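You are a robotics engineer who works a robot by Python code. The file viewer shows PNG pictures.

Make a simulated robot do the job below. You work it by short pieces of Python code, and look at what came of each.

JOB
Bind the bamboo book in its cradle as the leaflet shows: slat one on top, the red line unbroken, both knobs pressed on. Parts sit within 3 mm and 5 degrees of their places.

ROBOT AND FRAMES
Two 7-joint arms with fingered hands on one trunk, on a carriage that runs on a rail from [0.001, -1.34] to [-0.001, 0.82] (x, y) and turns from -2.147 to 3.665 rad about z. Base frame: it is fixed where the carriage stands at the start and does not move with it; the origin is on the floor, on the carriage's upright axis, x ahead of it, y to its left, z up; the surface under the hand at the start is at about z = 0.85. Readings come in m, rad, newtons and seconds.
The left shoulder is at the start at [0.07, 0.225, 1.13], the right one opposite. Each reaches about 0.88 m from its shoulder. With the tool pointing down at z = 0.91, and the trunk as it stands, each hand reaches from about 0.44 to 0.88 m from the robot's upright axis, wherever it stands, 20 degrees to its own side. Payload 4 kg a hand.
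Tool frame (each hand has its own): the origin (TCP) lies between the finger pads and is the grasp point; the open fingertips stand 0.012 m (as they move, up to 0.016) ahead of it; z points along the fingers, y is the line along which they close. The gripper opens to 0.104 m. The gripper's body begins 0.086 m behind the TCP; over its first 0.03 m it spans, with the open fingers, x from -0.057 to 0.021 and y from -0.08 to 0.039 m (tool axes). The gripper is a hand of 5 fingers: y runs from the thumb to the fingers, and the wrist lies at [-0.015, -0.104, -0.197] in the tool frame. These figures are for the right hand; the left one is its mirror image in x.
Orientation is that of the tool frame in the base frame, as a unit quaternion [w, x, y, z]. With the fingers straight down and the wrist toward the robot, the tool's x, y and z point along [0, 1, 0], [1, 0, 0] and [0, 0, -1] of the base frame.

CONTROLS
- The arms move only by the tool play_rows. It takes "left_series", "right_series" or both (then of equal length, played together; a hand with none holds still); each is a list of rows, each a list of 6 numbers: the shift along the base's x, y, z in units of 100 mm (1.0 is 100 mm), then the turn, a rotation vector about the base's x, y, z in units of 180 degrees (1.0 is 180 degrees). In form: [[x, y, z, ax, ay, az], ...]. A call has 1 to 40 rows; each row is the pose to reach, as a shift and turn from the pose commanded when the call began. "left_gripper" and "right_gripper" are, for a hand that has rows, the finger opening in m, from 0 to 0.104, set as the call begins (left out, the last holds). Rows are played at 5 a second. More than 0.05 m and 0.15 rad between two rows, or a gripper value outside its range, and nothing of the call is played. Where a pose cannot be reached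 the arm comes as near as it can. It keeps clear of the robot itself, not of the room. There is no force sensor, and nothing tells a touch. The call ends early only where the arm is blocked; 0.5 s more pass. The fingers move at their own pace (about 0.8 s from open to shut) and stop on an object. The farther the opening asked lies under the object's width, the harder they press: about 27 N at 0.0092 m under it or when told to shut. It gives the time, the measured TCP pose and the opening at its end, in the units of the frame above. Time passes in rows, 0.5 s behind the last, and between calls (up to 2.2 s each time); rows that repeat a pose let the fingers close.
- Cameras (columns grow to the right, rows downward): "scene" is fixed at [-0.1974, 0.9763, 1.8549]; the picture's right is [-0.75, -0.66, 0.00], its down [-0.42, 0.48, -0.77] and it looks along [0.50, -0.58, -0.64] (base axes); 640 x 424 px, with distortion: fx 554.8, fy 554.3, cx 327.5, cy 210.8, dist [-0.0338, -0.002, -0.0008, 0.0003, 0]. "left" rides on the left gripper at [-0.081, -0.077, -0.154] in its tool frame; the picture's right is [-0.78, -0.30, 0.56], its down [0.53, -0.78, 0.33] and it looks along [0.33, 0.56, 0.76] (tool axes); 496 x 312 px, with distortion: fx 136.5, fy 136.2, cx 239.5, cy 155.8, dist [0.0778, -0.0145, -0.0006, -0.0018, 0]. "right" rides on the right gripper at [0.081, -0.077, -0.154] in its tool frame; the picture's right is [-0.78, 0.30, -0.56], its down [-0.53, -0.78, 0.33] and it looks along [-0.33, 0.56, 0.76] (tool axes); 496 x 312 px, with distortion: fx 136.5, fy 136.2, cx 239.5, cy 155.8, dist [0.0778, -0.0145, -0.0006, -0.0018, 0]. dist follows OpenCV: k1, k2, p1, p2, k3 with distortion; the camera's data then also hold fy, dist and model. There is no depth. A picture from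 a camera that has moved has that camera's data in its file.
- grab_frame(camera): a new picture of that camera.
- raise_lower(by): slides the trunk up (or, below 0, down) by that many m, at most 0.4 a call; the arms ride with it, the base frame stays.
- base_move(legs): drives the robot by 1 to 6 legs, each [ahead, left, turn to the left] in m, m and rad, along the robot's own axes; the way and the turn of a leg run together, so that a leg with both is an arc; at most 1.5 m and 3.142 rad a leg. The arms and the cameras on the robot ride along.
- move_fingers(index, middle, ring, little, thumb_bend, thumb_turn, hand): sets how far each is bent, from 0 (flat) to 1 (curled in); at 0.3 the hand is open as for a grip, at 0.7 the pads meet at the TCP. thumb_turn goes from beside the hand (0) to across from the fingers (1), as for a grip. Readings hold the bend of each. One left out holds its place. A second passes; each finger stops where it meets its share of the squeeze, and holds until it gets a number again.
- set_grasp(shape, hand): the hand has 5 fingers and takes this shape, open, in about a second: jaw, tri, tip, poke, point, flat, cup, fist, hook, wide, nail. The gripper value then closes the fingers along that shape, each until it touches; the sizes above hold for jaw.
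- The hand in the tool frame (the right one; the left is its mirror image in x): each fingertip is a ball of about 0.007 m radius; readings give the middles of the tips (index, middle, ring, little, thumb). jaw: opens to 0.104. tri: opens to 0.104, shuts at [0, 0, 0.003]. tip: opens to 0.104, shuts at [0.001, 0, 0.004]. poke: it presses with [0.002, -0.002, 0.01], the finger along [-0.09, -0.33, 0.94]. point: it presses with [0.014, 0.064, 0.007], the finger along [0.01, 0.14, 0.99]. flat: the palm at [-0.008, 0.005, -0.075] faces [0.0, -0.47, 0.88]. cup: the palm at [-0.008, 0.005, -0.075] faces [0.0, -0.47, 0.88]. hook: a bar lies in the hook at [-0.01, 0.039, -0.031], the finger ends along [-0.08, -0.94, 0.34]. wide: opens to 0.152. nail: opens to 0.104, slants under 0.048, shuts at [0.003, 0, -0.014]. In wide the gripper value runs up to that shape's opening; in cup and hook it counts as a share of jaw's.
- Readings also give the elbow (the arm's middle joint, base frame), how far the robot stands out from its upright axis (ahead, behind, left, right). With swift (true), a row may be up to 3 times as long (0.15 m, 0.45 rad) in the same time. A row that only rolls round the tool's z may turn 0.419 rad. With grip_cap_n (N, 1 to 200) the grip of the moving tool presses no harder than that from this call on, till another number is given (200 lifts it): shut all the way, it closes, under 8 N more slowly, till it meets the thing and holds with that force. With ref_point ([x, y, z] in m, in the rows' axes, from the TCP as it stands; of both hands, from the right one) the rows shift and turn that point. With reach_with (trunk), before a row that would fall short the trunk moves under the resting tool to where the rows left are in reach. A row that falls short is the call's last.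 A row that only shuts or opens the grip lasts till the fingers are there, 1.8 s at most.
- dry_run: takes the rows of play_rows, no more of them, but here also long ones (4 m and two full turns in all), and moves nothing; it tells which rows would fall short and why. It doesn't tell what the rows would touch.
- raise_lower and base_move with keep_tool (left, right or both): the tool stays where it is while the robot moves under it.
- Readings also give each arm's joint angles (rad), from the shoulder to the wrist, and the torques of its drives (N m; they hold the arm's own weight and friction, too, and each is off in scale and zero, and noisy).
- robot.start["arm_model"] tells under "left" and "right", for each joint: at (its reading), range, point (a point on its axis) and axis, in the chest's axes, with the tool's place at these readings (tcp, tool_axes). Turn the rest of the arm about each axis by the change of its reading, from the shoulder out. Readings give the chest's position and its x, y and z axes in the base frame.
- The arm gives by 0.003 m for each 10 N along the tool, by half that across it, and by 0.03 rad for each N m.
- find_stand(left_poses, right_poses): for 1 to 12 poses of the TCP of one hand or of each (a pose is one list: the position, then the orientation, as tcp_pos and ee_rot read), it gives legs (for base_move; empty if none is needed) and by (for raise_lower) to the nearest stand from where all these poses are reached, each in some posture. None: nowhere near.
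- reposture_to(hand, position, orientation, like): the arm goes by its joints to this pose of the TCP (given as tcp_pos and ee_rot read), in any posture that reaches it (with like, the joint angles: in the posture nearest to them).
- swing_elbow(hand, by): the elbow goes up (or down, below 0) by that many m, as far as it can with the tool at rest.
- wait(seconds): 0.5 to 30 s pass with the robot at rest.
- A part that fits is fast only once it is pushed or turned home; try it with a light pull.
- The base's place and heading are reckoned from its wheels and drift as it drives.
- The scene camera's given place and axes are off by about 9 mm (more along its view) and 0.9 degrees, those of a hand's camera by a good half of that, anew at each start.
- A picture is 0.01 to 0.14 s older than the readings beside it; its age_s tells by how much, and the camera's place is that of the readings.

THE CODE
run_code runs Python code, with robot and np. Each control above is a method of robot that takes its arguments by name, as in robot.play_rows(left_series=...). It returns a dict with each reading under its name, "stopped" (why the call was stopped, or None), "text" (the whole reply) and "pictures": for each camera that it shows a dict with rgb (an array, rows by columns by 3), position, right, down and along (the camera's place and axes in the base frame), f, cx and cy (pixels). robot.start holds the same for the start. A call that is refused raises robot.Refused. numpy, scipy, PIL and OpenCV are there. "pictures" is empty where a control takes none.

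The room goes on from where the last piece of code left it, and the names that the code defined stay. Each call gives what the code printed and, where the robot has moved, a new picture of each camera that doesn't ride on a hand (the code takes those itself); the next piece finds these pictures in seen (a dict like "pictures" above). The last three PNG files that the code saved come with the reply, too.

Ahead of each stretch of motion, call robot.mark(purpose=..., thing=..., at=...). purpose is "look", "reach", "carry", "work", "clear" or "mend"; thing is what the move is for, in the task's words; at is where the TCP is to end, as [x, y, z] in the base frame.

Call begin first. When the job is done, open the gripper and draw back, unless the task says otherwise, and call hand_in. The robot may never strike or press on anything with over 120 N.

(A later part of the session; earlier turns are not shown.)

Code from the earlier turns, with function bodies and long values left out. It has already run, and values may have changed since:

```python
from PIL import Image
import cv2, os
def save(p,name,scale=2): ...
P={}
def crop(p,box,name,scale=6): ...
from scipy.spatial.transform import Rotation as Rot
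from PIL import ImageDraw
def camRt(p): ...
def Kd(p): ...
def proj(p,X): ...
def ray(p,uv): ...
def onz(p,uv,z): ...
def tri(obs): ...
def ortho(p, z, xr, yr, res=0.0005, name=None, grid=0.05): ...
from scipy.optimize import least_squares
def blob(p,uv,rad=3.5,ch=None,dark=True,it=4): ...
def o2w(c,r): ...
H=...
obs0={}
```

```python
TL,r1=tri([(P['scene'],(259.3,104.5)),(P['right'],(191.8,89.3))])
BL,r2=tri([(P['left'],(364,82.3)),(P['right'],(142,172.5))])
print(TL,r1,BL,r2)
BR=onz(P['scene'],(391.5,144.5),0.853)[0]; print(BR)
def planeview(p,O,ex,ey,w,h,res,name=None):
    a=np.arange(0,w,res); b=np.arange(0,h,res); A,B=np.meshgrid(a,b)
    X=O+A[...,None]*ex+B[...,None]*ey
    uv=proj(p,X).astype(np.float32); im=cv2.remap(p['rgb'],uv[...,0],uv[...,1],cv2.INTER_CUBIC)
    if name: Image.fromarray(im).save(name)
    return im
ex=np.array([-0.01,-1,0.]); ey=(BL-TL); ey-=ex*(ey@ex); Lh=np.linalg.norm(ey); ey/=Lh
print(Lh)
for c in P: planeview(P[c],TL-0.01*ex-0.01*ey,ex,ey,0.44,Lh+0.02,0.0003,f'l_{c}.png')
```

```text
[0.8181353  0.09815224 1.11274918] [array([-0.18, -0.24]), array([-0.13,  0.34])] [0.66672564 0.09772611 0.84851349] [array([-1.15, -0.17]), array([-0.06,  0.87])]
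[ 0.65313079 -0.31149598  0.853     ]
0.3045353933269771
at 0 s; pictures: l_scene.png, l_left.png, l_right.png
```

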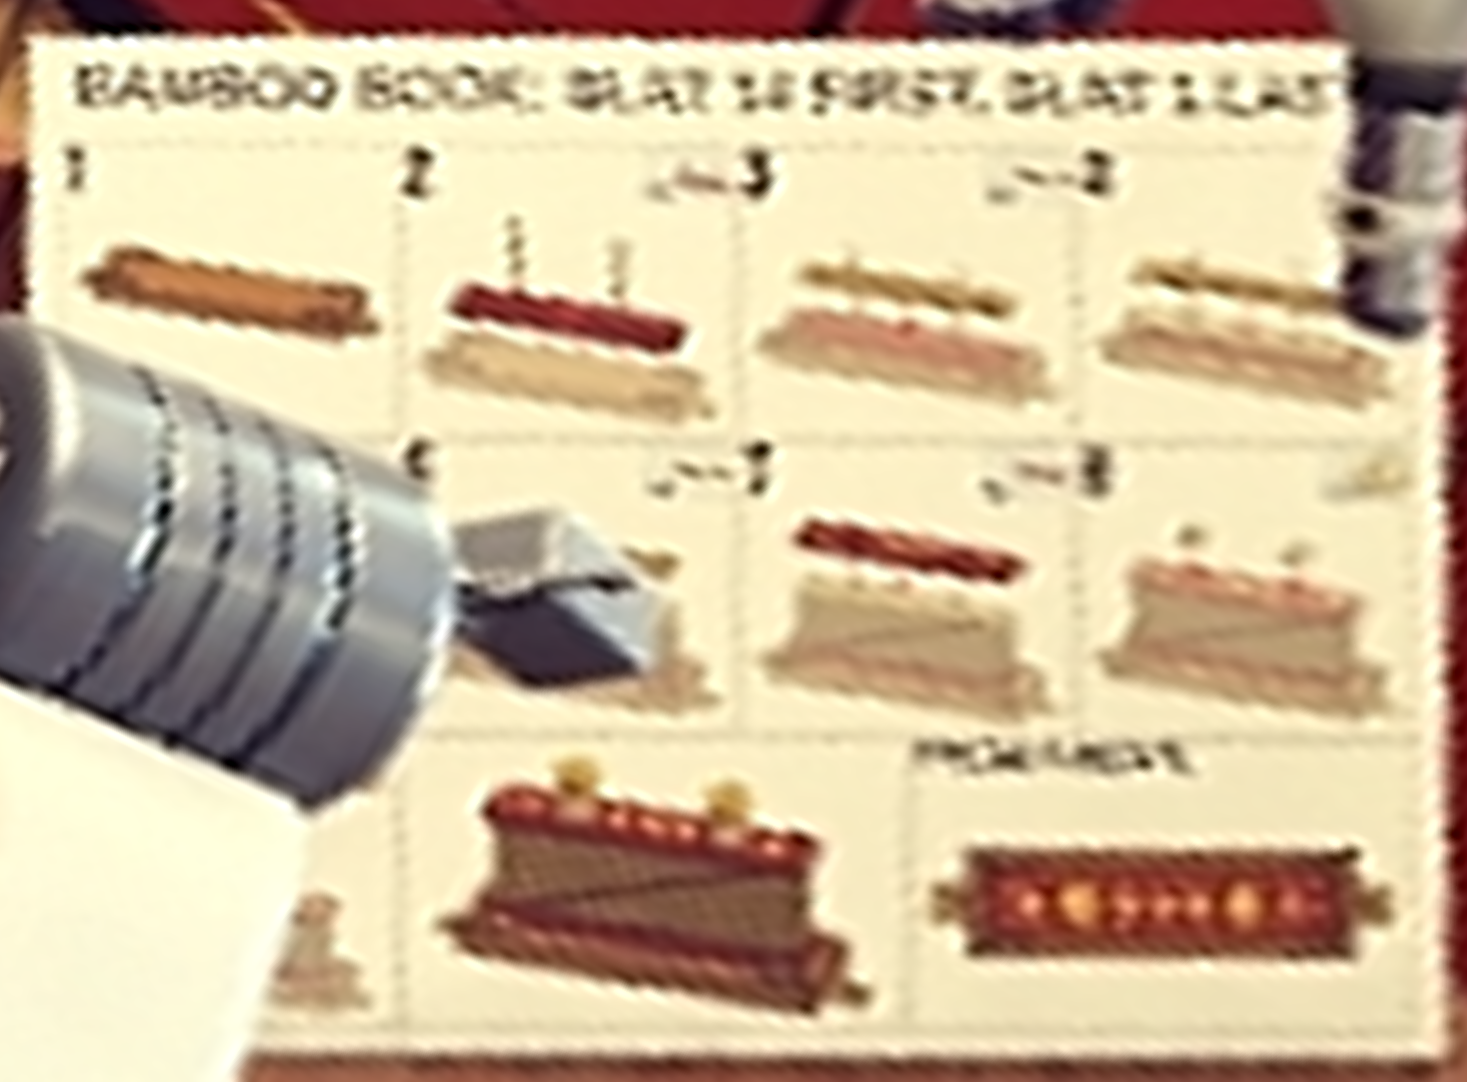

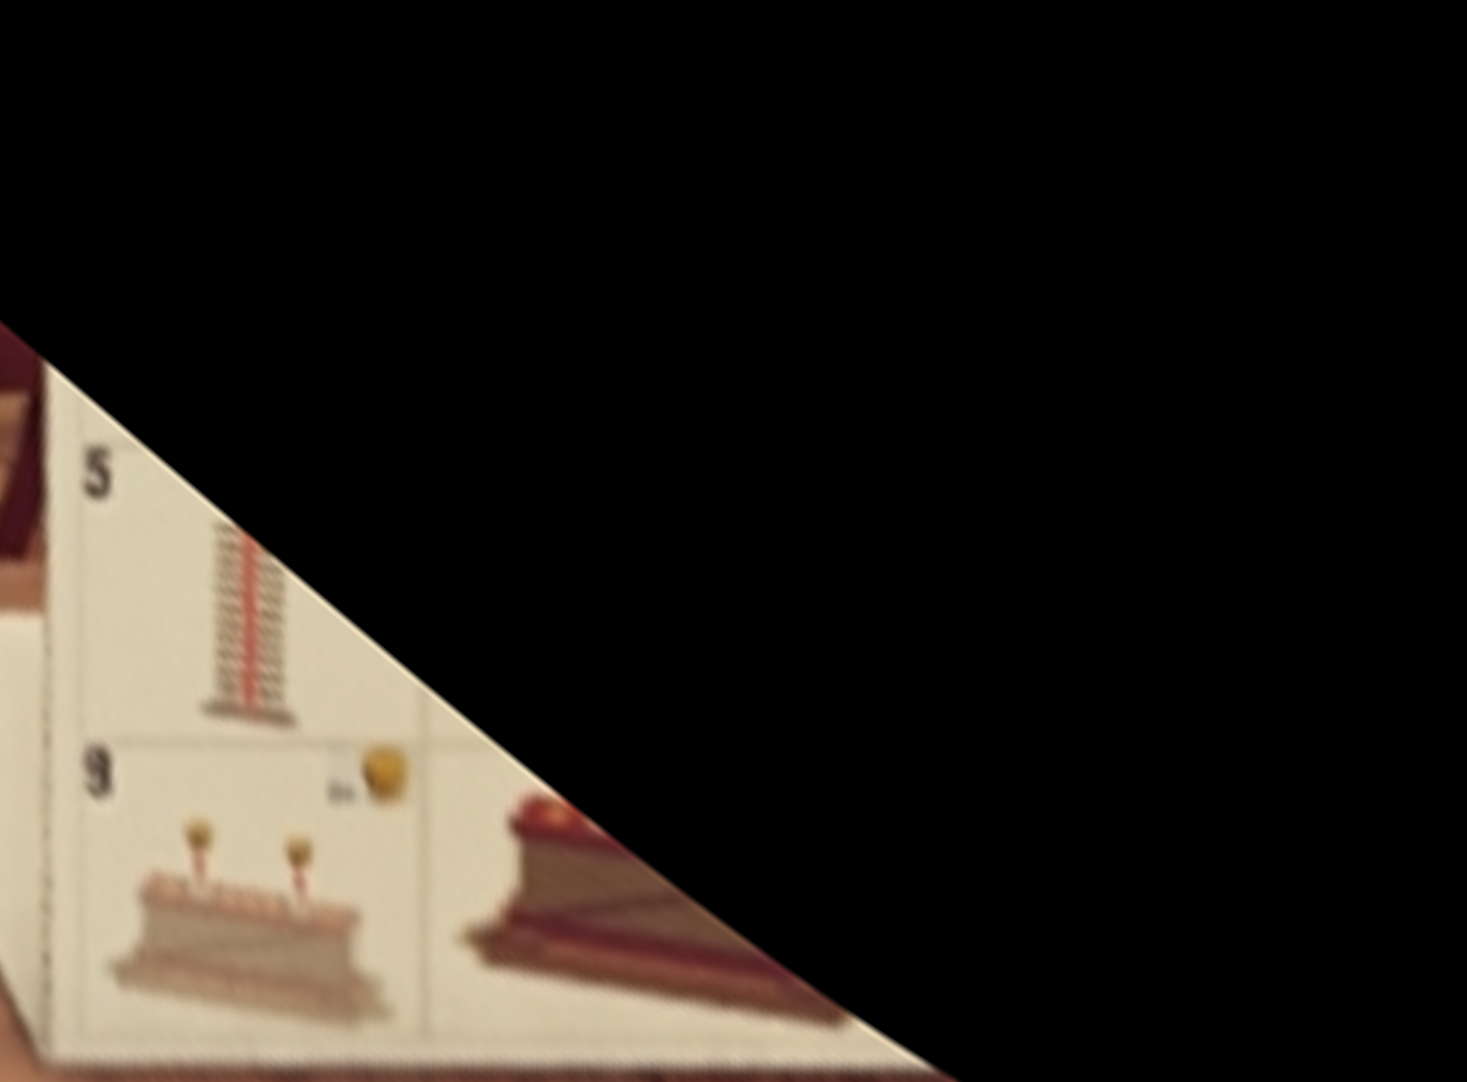

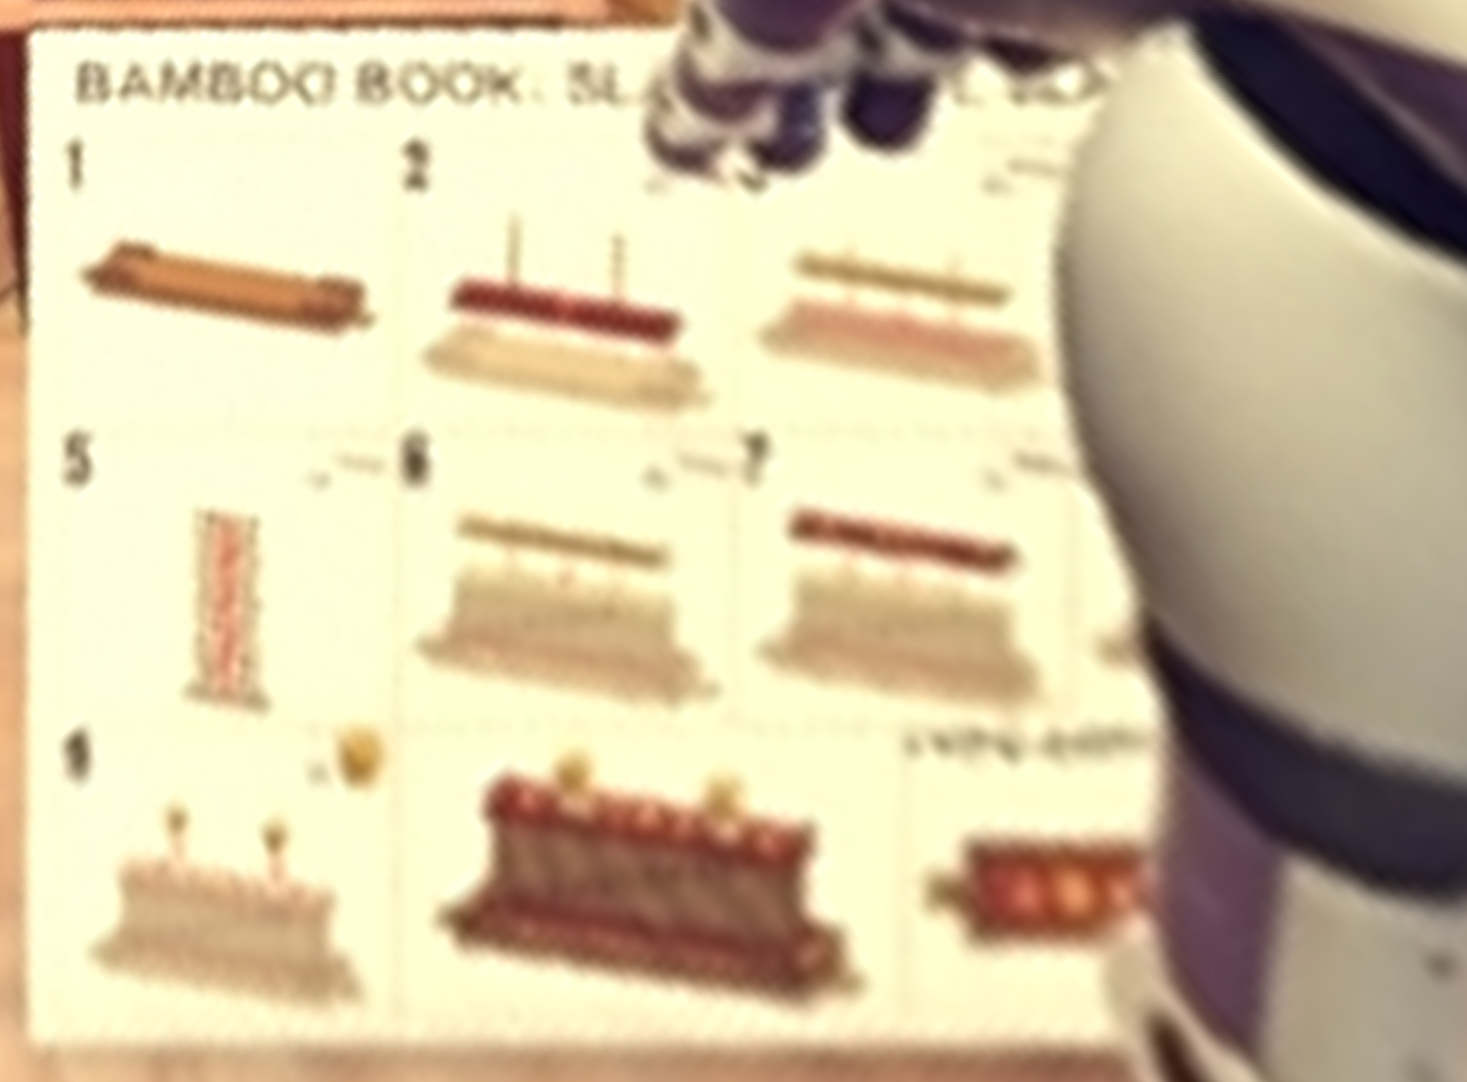

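```python
import time
AM=robot.start['arm_model']
def fk(hand,q,full=False):
    m=AM[hand]; R=np.eye(3); t=np.zeros(3); pts=[];axs=[]
    for i in range(7):
        p=np.array(m['point'][i]); a=np.array(m['axis'][i]); a=a/np.linalg.norm(a)
        pts.append(R@p+t); axs.append(R@a)
        Ri=Rot.from_rotvec(a*(q[i]-m['at'][i])).as_matrix()
        t=R@(p-Ri@p)+t; R=R@Ri
    T=np.array(m['tool_axes']).T
    out=(R@np.array(m['tcp'])+t, R@T)
    return out+(np.array(pts),np.array(axs)) if full else out
def q2R(q): return Rot.from_quat([q[1],q[2],q[3],q[0]]).as_matrix()
def R2q(R):
    q=Rot.from_matrix(R).as_quat(); return [q[3],q[0],q[1],q[2]]
R0=np.array([[0,1,0],[1,0,0],[0,0,-1.]])
def Rz(deg): return Rot.from_euler('z',deg,degrees=True).as_matrix()
def Rx(deg): return Rot.from_euler('x',deg,degrees=True).as_matrix()
def Ry(deg): return Rot.from_euler('y',deg,degrees=True).as_matrix()
def ik(hand,pos,R,chest,q0):
    rg=np.array(AM[hand]['range']); mid=rg.mean(1); half=(rg[:,1]-rg[:,0])/2
    def f(q):
        p,Rr=fk(hand,q)
        return np.r_[(p+chest-pos)*100,Rot.from_matrix(Rr@R.T).as_rotvec()*30,0.15*((q-mid)/half)**4,0.01*(q-q0)]
    s=least_squares(f,np.clip(q0,rg[:,0]+1e-3,rg[:,1]-1e-3),bounds=(rg[:,0],rg[:,1]))
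    q=s.x; return q,np.linalg.norm(s.fun[:6]),np.min(np.minimum(q-rg[:,0],rg[:,1]-q))
qL=np.array(robot.start['left_joint angles']);qR=np.array(robot.start['right_joint angles'])
for dz in [0,0.1,0.2]:
    ch=np.array([0,0,1.13+dz]); print('dz',dz)
    for nm,h,pos,yaw in [('s14','left',(0.393,0.465,0.865),0),('s1','left',(0.395,0.24,0.865),0),('s4','left',(0.68,0.47,0.865),0),('s10','left',(0.68,0.25,0.865),0),('crL','left',(0.433,-0.054,0.89),0),('crLhi','left',(0.433,-0.054,1.0),0),('crR','right',(0.433,-0.02,0.88),0),('crRhi','right',(0.433,-0.02,1.0),0),('back','right',(0.56,0,0.865),0),('front','right',(0.615,0.015,0.865),0),('s1R','right',(0.395,0.27,0.865),0)]:
        q,e,mg=ik(h,np.array(pos),Rz(yaw)@R0,ch,qL if h=='left' else qR)
        print(' ',nm,np.round(q,2),round(e,3),'margin',round(mg,2),'elbow',np.round(fk(h,q,True)[2][3]+ch,2))
```

```text
dz 0
  s14 [ 0.79  1.9  -1.2   2.17  1.17 -0.54  0.59] 0.0 margin 0.34 elbow [0.01 0.55 1.2 ]
  s1 [ 1.33  1.31 -1.62  2.51  0.68 -1.27  1.35] 0.881 margin 0.0 elbow [0.17 0.55 1.1 ]
  s4 [ 1.07  0.97 -0.93  1.17  1.16 -1.01  0.11] 0.0 margin 0.99 elbow [0.26 0.5  1.04]
  s10 [ 1.22  0.77 -1.23  1.49  0.89 -1.14  0.75] 0.0 margin 0.87 elbow [0.31 0.45 1.05]
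  crL [ 1.76  0.15 -1.86  2.07  1.   -1.5   2.01] 0.0 margin 0.44 elbow [0.4  0.26 1.19]
  crLhi [ 2.07  0.18 -1.78  2.06  1.33 -1.43  1.91] 0.0 margin 0.46 elbow [0.37 0.27 1.29]
  crR [ 1.8   0.36 -1.97  2.24 -2.22  1.43 -1.13] 0.001 margin 0.28 elbow [ 0.39 -0.33  1.2 ]
  crRhi [ 2.1   0.41 -1.82  2.23 -1.85  1.4  -1.29] 0.001 margin 0.29 elbow [ 0.35 -0.34  1.29]
  back [ 1.65  0.33 -1.87  1.79 -2.23  1.27 -1.5 ] 0.0 margin 0.64 elbow [ 0.4  -0.32  1.15]
  front [ 1.62  0.25 -1.84  1.55 -2.18  1.19 -1.64] 0.0 margin 0.65 elbow [ 0.4  -0.29  1.14]
  s1R [ 1.28 -0.4  -1.57  1.46 -2.49  1.77 -1.39] 1.323 margin 0.0 elbow [ 0.36 -0.07  1.04]
dz 0.1
  s14 [ 0.41  1.75 -1.13  2.06  0.59 -0.37  1.09] 0.0 margin 0.46 elbow [0.06 0.56 1.27]
  s1 [ 0.46  1.2  -1.06  2.39  0.31 -1.22  1.27] 0.001 margin 0.12 elbow [0.14 0.53 1.11]
  s4 [ 0.84  0.84 -0.73  1.04  1.04 -0.89  0.01] 0.0 margin 1.01 elbow [0.26 0.47 1.08]
  s10 [ 0.94  0.68 -1.05  1.38  0.69 -1.03  0.69] 0.0 margin 0.97 elbow [0.3  0.43 1.08]
  crL [ 1.38  0.17 -1.86  1.98  0.65 -1.57  1.93] 0.0 margin 0.43 elbow [0.4  0.26 1.16]
  crLhi [ 1.79  0.15 -1.86  2.07  1.03 -1.49  2.01] 0.0 margin 0.44 elbow [0.4  0.26 1.3 ]
  crR [ 1.53  0.33 -2.06  2.13 -2.51  1.42 -1.1 ] 0.001 margin 0.35 elbow [ 0.4  -0.32  1.21]
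  crRhi [ 1.85  0.36 -1.94  2.25 -2.16  1.42 -1.15] 0.001 margin 0.27 elbow [ 0.38 -0.33  1.31]
  back [ 1.46  0.29 -1.94  1.68 -2.43  1.19 -1.43] 0.001 margin 0.43 elbow [ 0.4  -0.31  1.19]
  front [ 1.45  0.21 -1.91  1.44 -2.36  1.09 -1.57] 0.0 margin 0.51 elbow [ 0.4  -0.28  1.18]
  s1R [ 0.92 -0.4  -1.57  1.32 -2.86  1.7  -1.53] 0.751 margin 0.0 elbow [ 0.31 -0.07  1.05]
dz 0.2
  s14 [ 0.07  1.51 -0.93  1.85  0.2  -0.33  1.35] 0.0 margin 0.66 elbow [0.08 0.56 1.3 ]
  s1 [ 0.09  1.   -0.85  2.16  0.08 -1.06  1.16] 0.0 margin 0.36 elbow [0.1  0.5  1.13]
  s4 [ 0.75  0.65 -0.57  0.75  1.   -0.74 -0.22] 0.0 margin 0.72 elbow [0.27 0.42 1.14]
  s10 [ 0.74  0.53 -0.89  1.16  0.53 -0.87  0.57] 0.0 margin 0.93 elbow [0.28 0.38 1.12]
  crL [ 0.32  0.09 -1.04  1.8  -0.24 -1.56  1.03] 0.0 margin 0.45 elbow [0.19 0.24 1.01]
  crLhi [ 1.42  0.17 -1.86  1.99  0.69 -1.57  1.95] 0.0 margin 0.44 elbow [0.4  0.26 1.27]
  crR [ 1.32  0.29 -2.15  1.93 -2.72  1.34 -1.06] 0.001 margin 0.14 elbow [ 0.39 -0.31  1.24]
  crRhi [ 1.58  0.34 -2.04  2.16 -2.46  1.43 -1.1 ] 0.001 margin 0.36 elbow [ 0.4  -0.32  1.32]
  back [ 1.28  0.22 -2.02  1.48 -2.59  1.06 -1.36] 0.001 margin 0.27 elbow [ 0.39 -0.28  1.23]
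  front [ 1.27  0.13 -1.98  1.23 -2.49  0.95 -1.52] 0.001 margin 0.37 elbow [ 0.39 -0.25  1.22]
  s1R [ 0.85 -0.4  -1.75  1.12 -2.86  1.46 -1.42] 1.202 margin 0.0 elbow [ 0.3  -0.07  1.13]
at 0 s; pictures: none, as the robot has not moved
```

```python
crop(P['scene'],(145,240,310,380),'a.png',9)
crop(P['left'],(300,80,470,240),'b.png',8)
crop(P['left'],(360,10,496,160),'c.png',8)
```

```text
at 0 s; pictures: a.png, b.png, c.png
```

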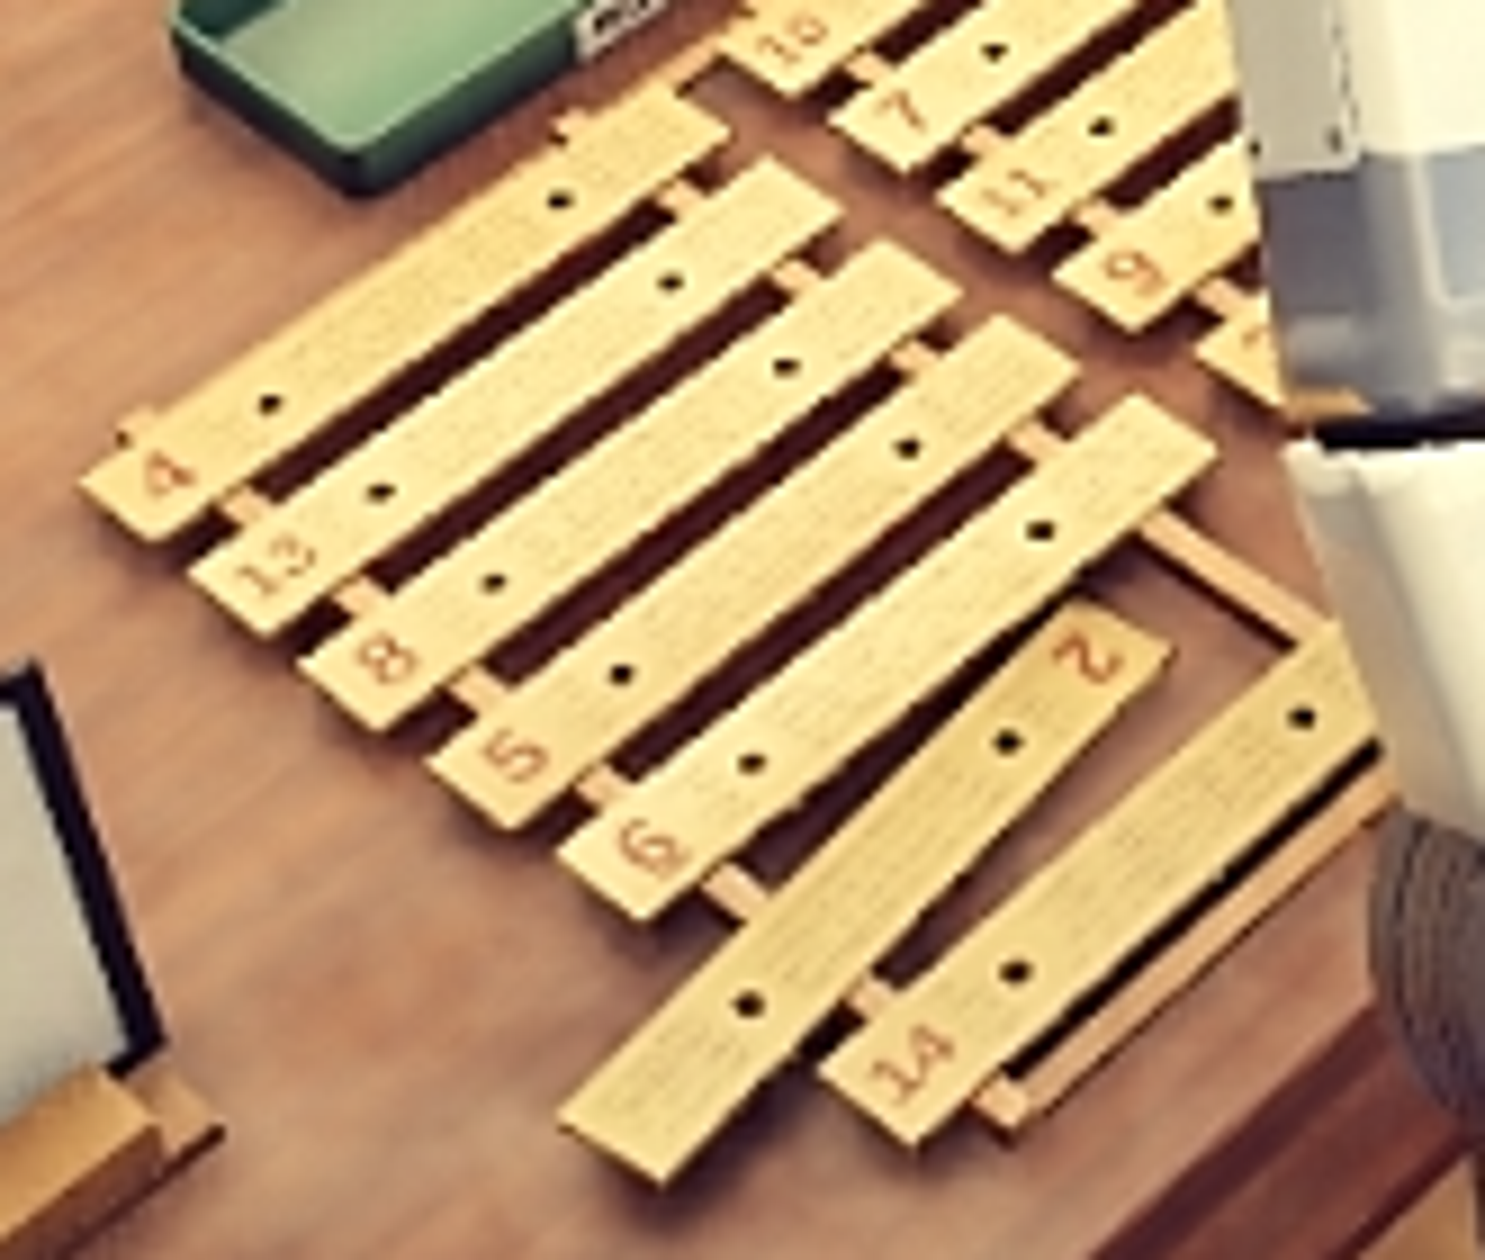

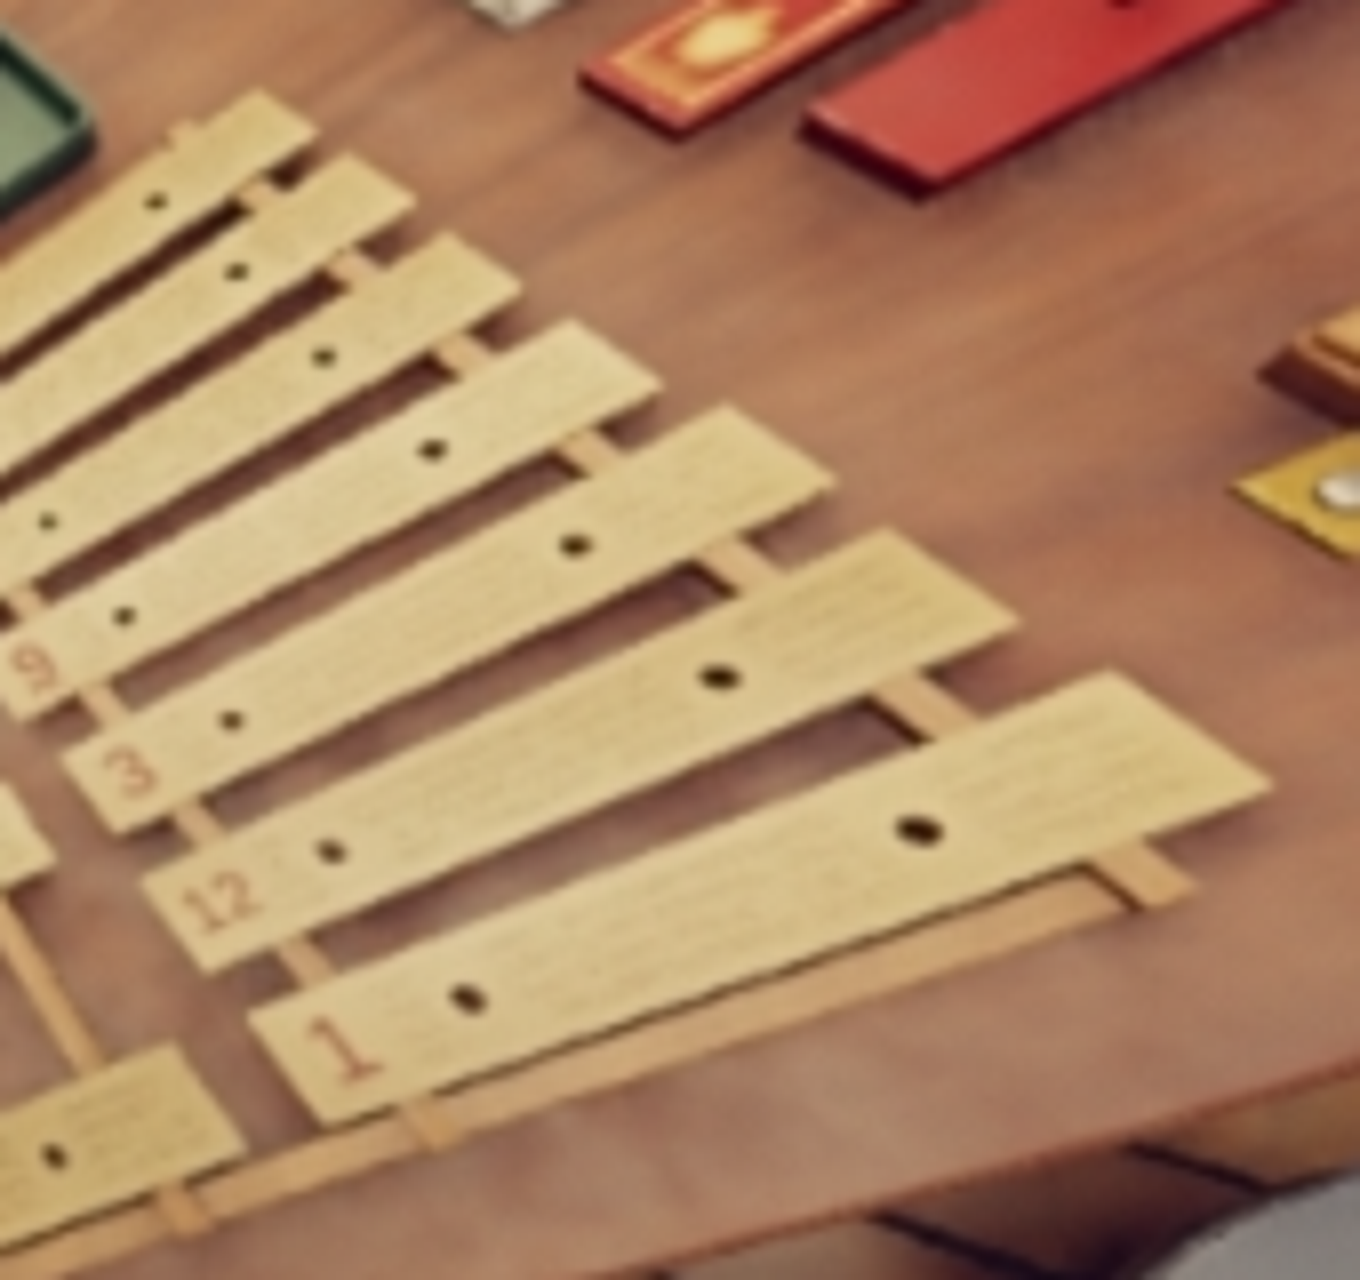

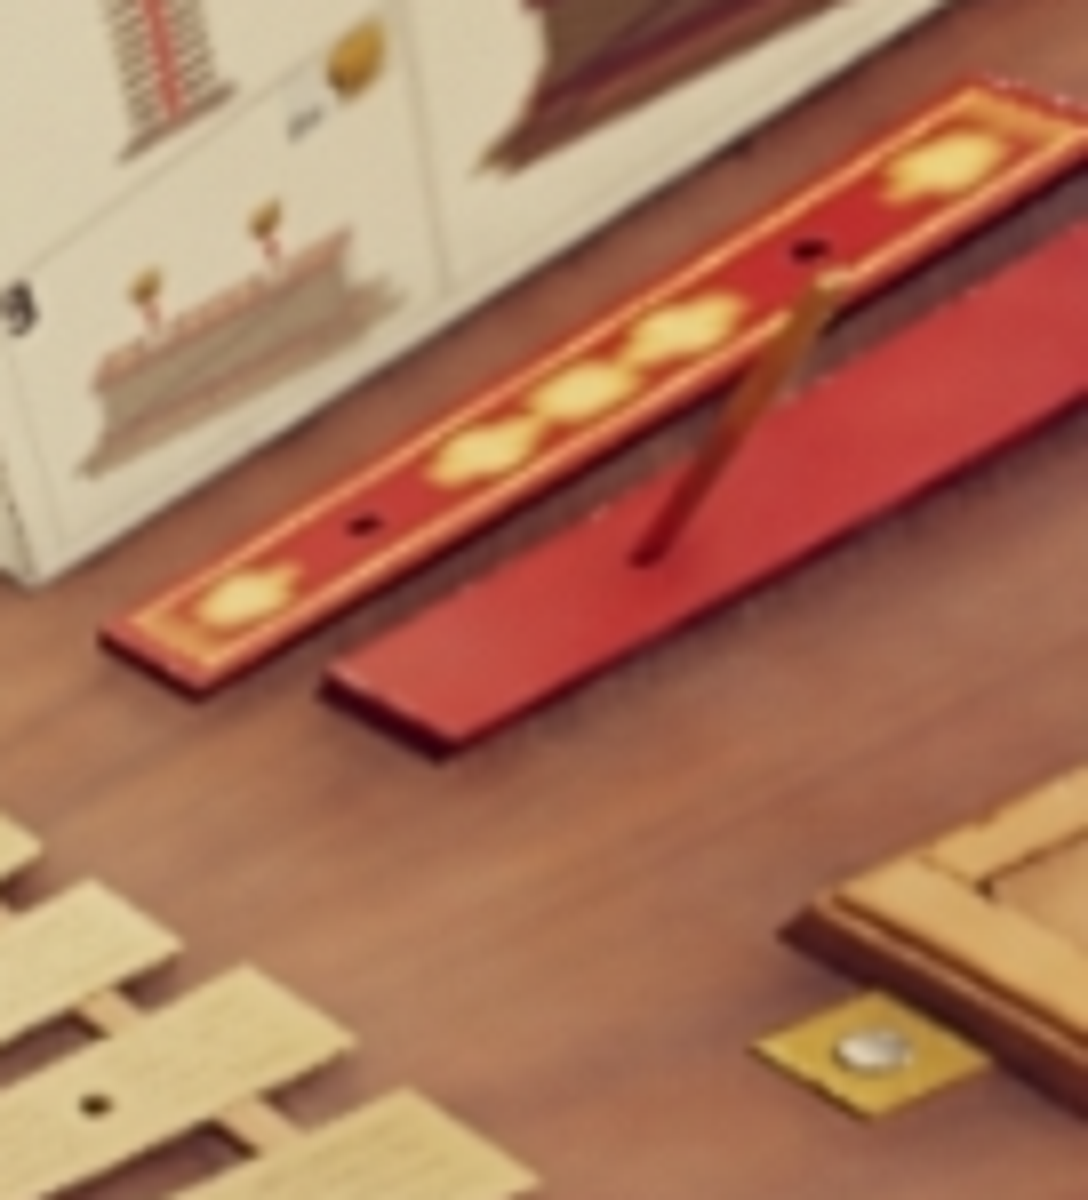

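```python
def toolpose(r,h): return np.array(r[h+'_tcp_pos'],float), q2R(r[h+'_ee_rot'])
def overlay(p,box,scale,name,pts=(),lines=(),spheres=(),gamma=1.0):
    im=p['rgb']
    if gamma!=1: im=(255*(im/255.)**gamma).astype(np.uint8)
    im=Image.fromarray(im).crop(box); im=im.resize((im.width*scale,im.height*scale),Image.BICUBIC); d=ImageDraw.Draw(im)
    def T(uv): return ((uv[...,0]+0.5-box[0])*scale,(uv[...,1]+0.5-box[1])*scale)
    for X in pts:
        u,v=T(proj(p,X)); d.line([(u-6,v),(u+6,v)],fill=(0,255,255)); d.line([(u,v-6),(u,v+6)],fill=(0,255,255))
    for L in lines:
        L=np.array(L); LL=np.concatenate([np.linspace(L[i],L[i+1],12) for i in range(len(L)-1)])
        u,v=T(proj(p,LL)); d.line(list(zip(u,v)),fill=(0,255,0))
    for X,rad in spheres:
        n=X-p['position']; n=n/np.linalg.norm(n); a=np.cross(n,[0.3,0.2,1]); a/=np.linalg.norm(a); b=np.cross(n,a)
        th=np.linspace(0,2*np.pi,40)[:,None]; u,v=T(proj(p,X+rad*(np.cos(th)*a+np.sin(th)*b))); d.line(list(zip(u,v)),fill=(0,255,255))
    if name: im.save(name)
    return im
S0=robot.start
for h,box in [('left',(190,120,290,250)),('right',(205,120,305,250))]:
    t,R=toolpose(S0,h); tips=np.array(S0[h+'_fingertips'])@R.T+t
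    overlay(P[h],box,9,f'{h}_t.png',spheres=[(x,0.007) for x in tips])
    Rc,c=camRt(P[h]); print(h,'mount',np.round(R.T@(c-t),4),np.round(Rc@R,4))
import json; print(open('pics/003_left.json').read()); print(open('now.json').read()[:1500])
```

```text
left mount [-0.0799 -0.077  -0.1525] [[-0.7765 -0.2971  0.5557]
 [ 0.5347 -0.7772  0.3317]
 [ 0.3334  0.5547  0.7624]]
right mount [ 0.0823 -0.0741 -0.1527] [[-0.7765  0.2954 -0.5566]
 [-0.5347 -0.7763  0.3338]
 [-0.3335  0.5568  0.7607]]
{"position": [0.3789, 0.3464, 1.2895], "right": [-0.2971, -0.7764, -0.5557], "down": [-0.7772, 0.5347, -0.3317], "along": [0.5547, 0.3334, -0.7624], "f": 136.5, "cx": 239.5, "cy": 155.8, "fy": 136.2, "dist": [0.0778, -0.0145, -0.0006, -0.0018, 0], "model": "radial", "age_s": 0.11}
{"scene": "pics/001_scene"}
at 0 s; pictures: left_t.png, right_t.png
```

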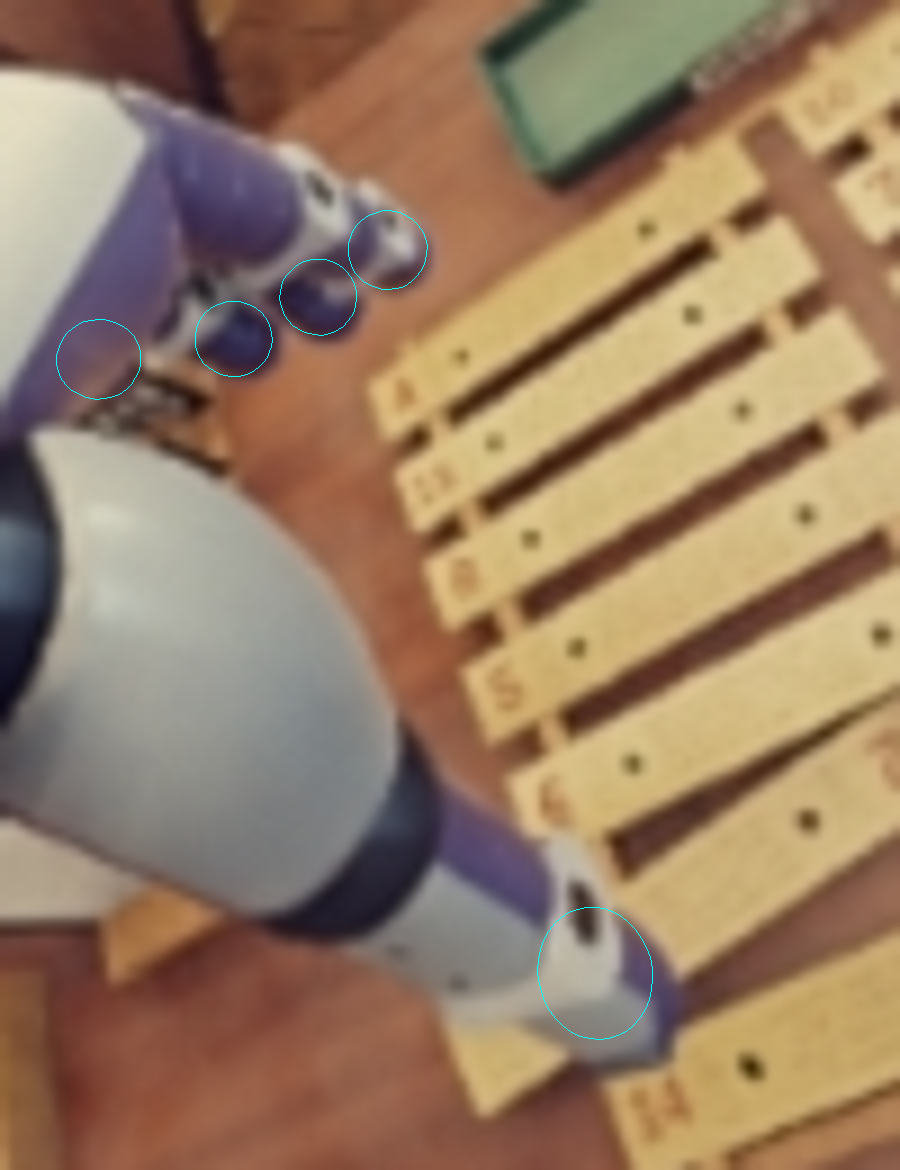

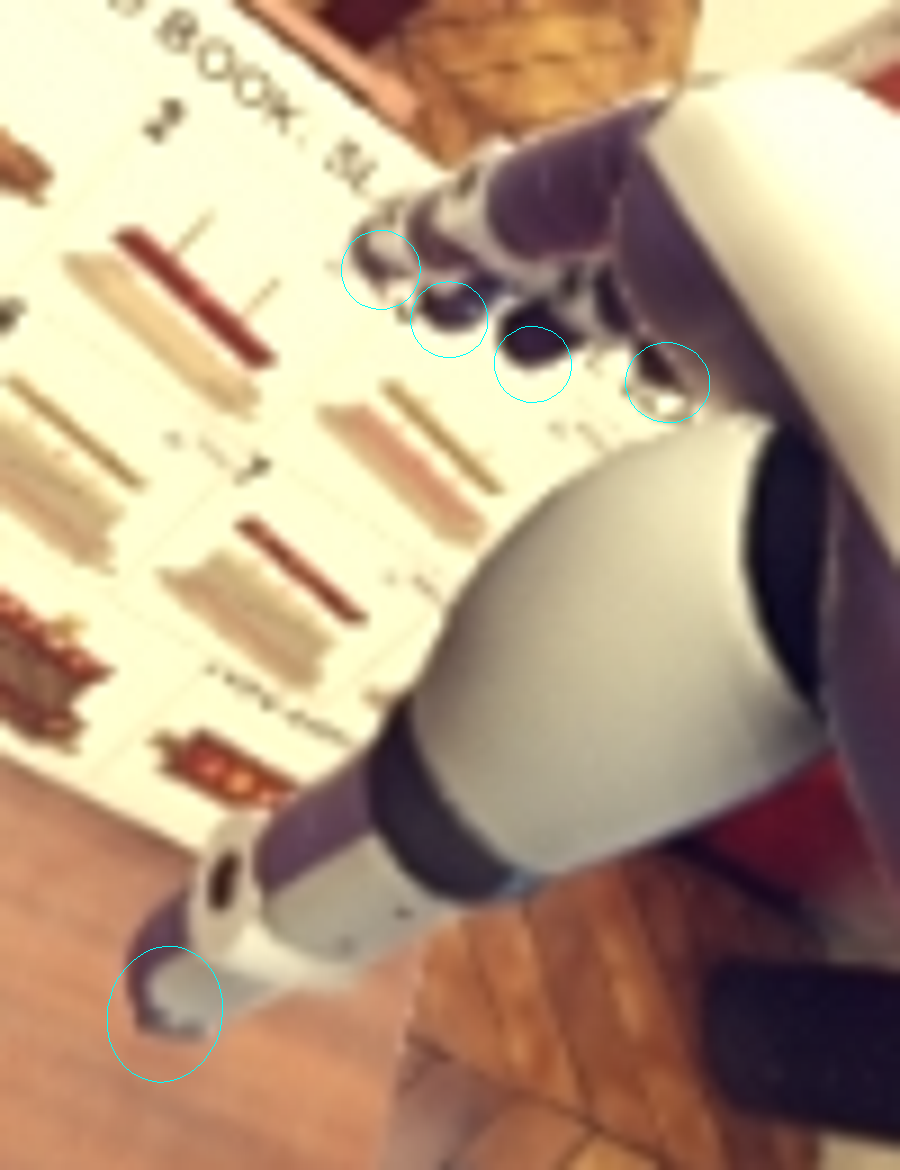

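```python
for i in range(3):
    for h in ['left','right']:
        r=robot.grab_frame(camera=h); p=r['pictures'][h]
        if i==0: print(r['text'][:1500]); print(r.keys())
        print(h,p['position'],p['along'],np.abs(p['rgb'].astype(int)-P[h]['rgb']).mean(), r.get(h+'_tcp_pos'))
print([a for a in dir(robot) if not a.startswith('_')])
```

```text
taken
dict_keys(['stopped', 'text', 'taken', 'pictures'])
left [0.3789 0.3464 1.2895] [ 0.5547  0.3334 -0.7624] 1.6781129376895505 None
taken
dict_keys(['stopped', 'text', 'taken', 'pictures'])
right [0.5547 0.0389 1.3664] [ 0.5573 -0.3327 -0.7608] 8.228093982630273 None
left [0.3789 0.3464 1.2895] [ 0.5547  0.3334 -0.7624] 9.093463520126827 None
right [0.5547 0.0389 1.3664] [ 0.5573 -0.3327 -0.7608] 6.598419837331128 None
left [0.3789 0.3464 1.2895] [ 0.5547  0.3334 -0.7624] 3.6302600289495452 None
right [0.5547 0.0389 1.3664] [ 0.5573 -0.3327 -0.7608] 10.31330343603529 None
['Refused', 'start']
at 0 s; pictures: none, as the robot has not moved
```

```python
CMD={h:[np.array(S0[h+'_tcp_pos'],float),q2R(S0[h+'_ee_rot'])] for h in ['left','right']}
for h in CMD: CMD[h][1]=R0.copy()
def row(h,pos,R,base=None):
    p0,Rb=base or CMD[h]
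    return list(np.r_[(np.array(pos)-p0)*10,Rot.from_matrix(R@Rb.T).as_rotvec()/np.pi].round(6))
def dry(h,poses):
    r=robot.dry_run(**{h+'_series':[row(h,p,R) for p,R in poses]}); print(r['text']); return r
dry('left',[((0.393,0.465,0.92),R0),((0.393,0.465,0.865),R0),((0.41,0.4,1.0),R0),((0.433,-0.054,1.0),R0)])
dry('left',[((0.395,0.24,0.92),R0),((0.395,0.24,0.865),R0)])
dry('right',[((0.56,0,0.92),R0),((0.56,0,0.865),R0),((0.56,0,0.92),R0),((0.433,-0.02,0.92),R0),((0.433,-0.02,0.88),R0)])
q0=R2q(R0)
print(robot.find_stand(left_poses=[[0.393,0.465,0.865]+q0,[0.395,0.24,0.865]+q0,[0.68,0.47,0.865]+q0,[0.433,-0.054,0.89]+q0,[0.433,-0.054,1.0]+q0],right_poses=[[0.56,0,0.865]+q0,[0.433,-0.02,0.88]+q0,[0.433,-0.02,1.0]+q0])['text'])
```

```text
every row is in reach
left fingertips at the last pose, as now bent (base frame): [[0.492, -0.059, 0.997], [0.493, -0.042, 0.996], [0.494, -0.025, 1.0], [0.491, -0.01, 1.018], [0.375, -0.054, 0.997]]
left hand would fall short: row 1, 2 (row 1: joint 4 at its end (1 is at the shoulder); short by 0.057 m and 0.0 rad; the last pose is in reach with the trunk moved by 0.05 m; with reach_with the robot looks for a place from which the rows are in reach)
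left fingertips at the last pose, as now bent (base frame): [[0.454, 0.235, 0.862], [0.455, 0.252, 0.861], [0.456, 0.269, 0.865], [0.453, 0.284, 0.883], [0.337, 0.24, 0.862]]
every row is in reach
right fingertips at the last pose, as now bent (base frame): [[0.493, -0.014, 0.876], [0.494, -0.031, 0.875], [0.494, -0.048, 0.879], [0.492, -0.063, 0.898], [0.376, -0.021, 0.877]]
legs: [[-0.0001, 0.15, 0.0]]
by: 0.0
at 0 s; pictures: scene
```

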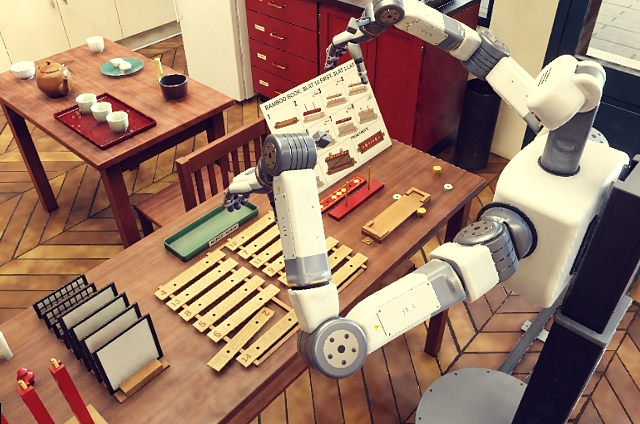

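```python
LOG=[]; PICS=[]
last={'r':S0}
def upd(r):
    last['r']=r; LOG.append({k:v for k,v in r.items() if k not in('pictures','text')})
    if r.get('stopped'): print('STOPPED:',r['stopped'])
    return r
def show(r=None,hands=('left','right')):
    r=r or last['r']
    for h in hands:
        if h+'_tcp_pos' not in r: continue
        t,R=toolpose(r,h)
        print(h,'tcp',t,'err mm',np.round((t-CMD[h][0])*1000,1),'rot err deg',np.round(np.degrees(Rot.from_matrix(R@CMD[h][1].T).as_rotvec()),2),'w',r.get(h+'_gripper_width'))
        print('   tips',r.get(h+'_fingertips'),'bend',r.get(h+'_bend'))
        print('   q',r.get(h+'_joint angles'),'tau',r.get(h+'_joint torques'),'elbow',r.get(h+'_elbow'))
    print('t',r.get('t'),'chest',r.get('chest position'))
def grab(c,n=3):
    ims=[]
    for i in range(n):
        p=robot.grab_frame(camera=c)['pictures'][c]; ims.append(p['rgb'].astype(float))
    p=dict(p); p['rgb']=np.clip(np.mean(ims,0)+0.5,0,255).astype(np.uint8); p['cam']=c; p['r']=LOG[-1] if LOG else S0; p['id']=len(PICS); PICS.append(p); return p
for c in ['scene','left','right']: P[c]=grab(c,6)
robot.mark(purpose='reach',thing='back cover with the posts',at=[0.56,0.0,0.86])
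r=upd(robot.raise_lower(by=0.18,keep_tool='both')); print(r['text'])
r=upd(robot.set_grasp(shape='tri',hand='right')); show()
```

```text
t: 6.3
left_tcp_pos: [0.456, 0.4262, 1.1366]
left_ee_rot: [0.0, 0.707, 0.707, 0.0]
left_gripper_width: 0.1037
left_shape: jaw
left_bend: [0.3, 0.3, 0.3, 0.3, 0.3, 0.97]
left_fingertips: [[-0.0058, 0.058, 0.0033], [0.0113, 0.0598, 0.0046], [0.0287, 0.06, 0.0003], [0.043, 0.0569, -0.0196], [0.0, -0.0587, 0.0011]]
left_joint angles: [0.003, 1.159, 0.37, 2.124, 1.127, -1.491, 0.368]
left_joint torques: [6.99, 13.3, 6.75, 1.32, -0.13, 0.58, 0.03]
left_elbow: [0.0903, 0.5372, 1.1757]
right_tcp_pos: [0.6289, -0.0434, 1.2135]
right_ee_rot: [0.0, 0.707, 0.708, 0.0]
right_gripper_width: 0.1037
right_shape: jaw
right_bend: [0.3, 0.3, 0.3, 0.3, 0.3, 0.97]
right_fingertips: [[0.0061, 0.0583, 0.003], [-0.0111, 0.0594, 0.0043], [-0.0283, 0.0587, -0.0001], [-0.0428, 0.0567, -0.0195], [0.0004, -0.0592, 0.0021]]
right_joint angles: [1.63, 0.398, -1.351, 1.567, -2.105, 1.541, -2.025]
right_joint torques: [19.66, 0.44, 8.66, 0.5, -0.49, -0.83, 0.1]
right_elbow: [0.3862, -0.3365, 1.3307]
trunk travel left (down, up): [-0.805, 0.135]
robot x, y, heading: [-0.0014, 0.0003, 0.002]
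stands out: [0.707, 0.228, 1.041, 1.56]
chest position: [0.0012, 0.0012, 1.3073]
chest axes: [[1.0, 0.0, 0.0], [0.0, 1.0, 0.0], [0.0, 0.0, 1.0]]
left tcp [0.456  0.4262 1.1368] err mm [ 0.1 -0.1 -0.2] rot err deg [0. 0. 0.] w 0.1037
   tips [[-0.0058, 0.058, 0.0033], [0.0113, 0.0598, 0.0046], [0.0287, 0.06, 0.0003], [0.043, 0.0569, -0.0196], [0.0, -0.0587, 0.0011]] bend [0.3, 0.3, 0.3, 0.3, 0.3, 0.97]
   q [0.003, 1.159, 0.368, 2.124, 1.127, -1.491, 0.368] tau [6.36, 13.11, 6.84, 1.59, -0.16, 0.6, 0.0] elbow [0.0903, 0.5372, 1.1757]
right tcp [ 0.6288 -0.0435  1.2138] err mm [-0.1 -0.2  0.1] rot err deg [0. 0. 0.] w 0.1019
   tips [[0.0091, 0.0581, 0.003], [-0.0089, 0.059, 0.0037], [-0.0248, -0.0074, -0.0521], [-0.0369, -0.0101, -0.0559], [0.0004, -0.0592, 0.0021]] bend [0.31, 0.3, 0.93, 0.92, 0.3, 0.97]
   q [1.63, 0.398, -1.351, 1.567, -2.105, 1.541, -2.025] tau [19.47, -0.39, 8.31, 0.58, -0.5, -0.86, 0.18] elbow [0.3862, -0.3365, 1.3307]
t 7.2 chest [0.0011, 0.0012, 1.3073]
at 7 s; pictures: scene
```

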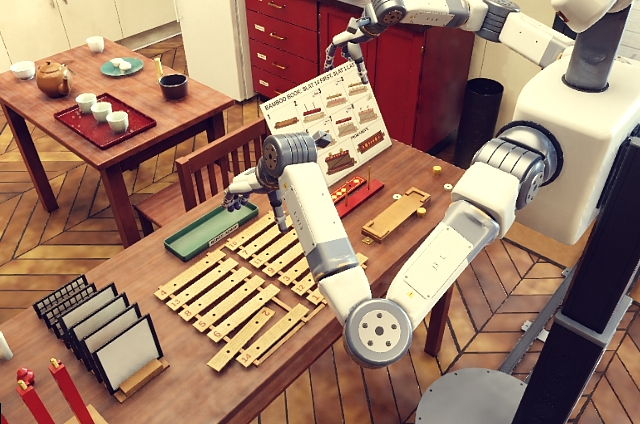

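```python
from scipy.spatial.transform import Slerp
def path(start,wps,step=0.04,astep=0.12,nmin=2,ease=True,blend=0.03):
    # smooth path through way points (corners rounded), eased at both ends
    ps=[np.array(start[0],float)]+[np.array(w[0],float) for w in wps]; Rs=[start[1]]+[w[1] for w in wps]
    seg=[max(np.linalg.norm(ps[i+1]-ps[i])/step,Rot.from_matrix(Rs[i+1]@Rs[i].T).magnitude()/astep,1e-6) for i in range(len(wps))]
    S=np.r_[0,np.cumsum(seg)]; sl=Slerp(S,Rot.from_matrix(Rs)); ps=np.array(ps)
    def pos(s):
        p=np.array([np.interp(s,S,ps[:,k]) for k in range(3)])
        for i in range(1,len(S)-1):
            w=min(blend/step,seg[i-1]/2,seg[i]/2)
            if w>0 and abs(s-S[i])<w:
                a=ps[i]+(ps[i-1]-ps[i])*w/seg[i-1]; b=ps[i]+(ps[i+1]-ps[i])*w/seg[i]; u=(s-S[i]+w)/(2*w)
                p=(1-u)**2*a+2*u*(1-u)*ps[i]+u*u*b
        return p
    n=max(nmin,int(np.ceil(S[-1]+(1.5 if ease else 0))))
    v=np.ones(n)
    if ease and n>=4: v[0]=0.5; v[-1]=0.35; v[-2]=0.75
    elif ease and n>=2: v[-1]=0.5
    s=np.cumsum(v)/v.sum()*S[-1]
    return [(pos(x),sl(min(x,S[-1])).as_matrix()) for x in s]
def play(left=None,right=None,lg=None,rg=None,**kw):
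    n=max(len(left or []),len(right or [])); a={}
    for h,ps,g in [('left',left,lg),('right',right,rg)]:
        if ps is None and g is not None: ps=[tuple(CMD[h])]
        if ps is None: continue
        ps=list(ps)+[ps[-1]]*(n-len(ps)); a[h+'_series']=[row(h,p,R) for p,R in ps]; a['_'+h]=ps[-1]
        if g is not None: a[h+'_gripper']=g
    ends={h:a.pop('_'+h) for h in ['left','right'] if '_'+h in a}
    r=upd(robot.play_rows(**a,**kw))
    for h in ends: CMD[h]=[np.array(ends[h][0],float),ends[h][1].copy()]
    tx=r['text']
    for line in tx.split('\n'):
        if any(w in line for w in['short','blocked','backed','stopped']): print('!!',line)
    return r
def go(h,*wps,g=None,**kw):
    pk={k:kw.pop(k) for k in list(kw) if k in('step','astep','nmin','ease','blend')}
    wps=[(w,CMD[h][1]) if np.ndim(w[0])==0 else w for w in wps]
    ps=path(CMD[h],wps,**pk)
    return play(**{h:ps,h[0]+'g':g},**kw)
PS1=grab('scene',6)
r=go('right',((0.545,0.0,1.04),R0),g=0.048); show(hands=['right']); print(r['pictures'].keys())
PR1=grab('right'); save(PR1,'a.png',3)
t,R=toolpose(r,'right'); Rc,c=camRt(PR1); print('mount',np.round(R.T@(c-t),4),np.round(Rc@R,4))
```

```text
right tcp [ 0.5462 -0.0012  1.0382] err mm [ 1.2 -1.2 -1.8] rot err deg [0.   0.   0.08] w 0.0467
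   tips [[0.0095, 0.031, 0.0044], [-0.0091, 0.0311, 0.0042], [-0.0245, -0.007, -0.056], [-0.0368, -0.0077, -0.061], [0.0003, -0.0322, 0.0032]] bend [0.51, 0.51, 0.95, 0.96, 0.52, 1.0]
   q [1.372, 0.377, -1.566, 1.836, -2.41, 1.491, -1.649] tau [18.19, -0.36, 9.03, 1.54, -0.41, -0.55, 0.14] elbow [0.3844, -0.3326, 1.244]
t 9.0 chest [0.0011, 0.0012, 1.3073]
dict_keys([])
mount [ 0.0819 -0.0757 -0.1542] [[-0.7762  0.296  -0.5566]
 [-0.5352 -0.7761  0.3335]
 [-0.3333  0.5568  0.7609]]
at 9 s; pictures: scene, a.png
```

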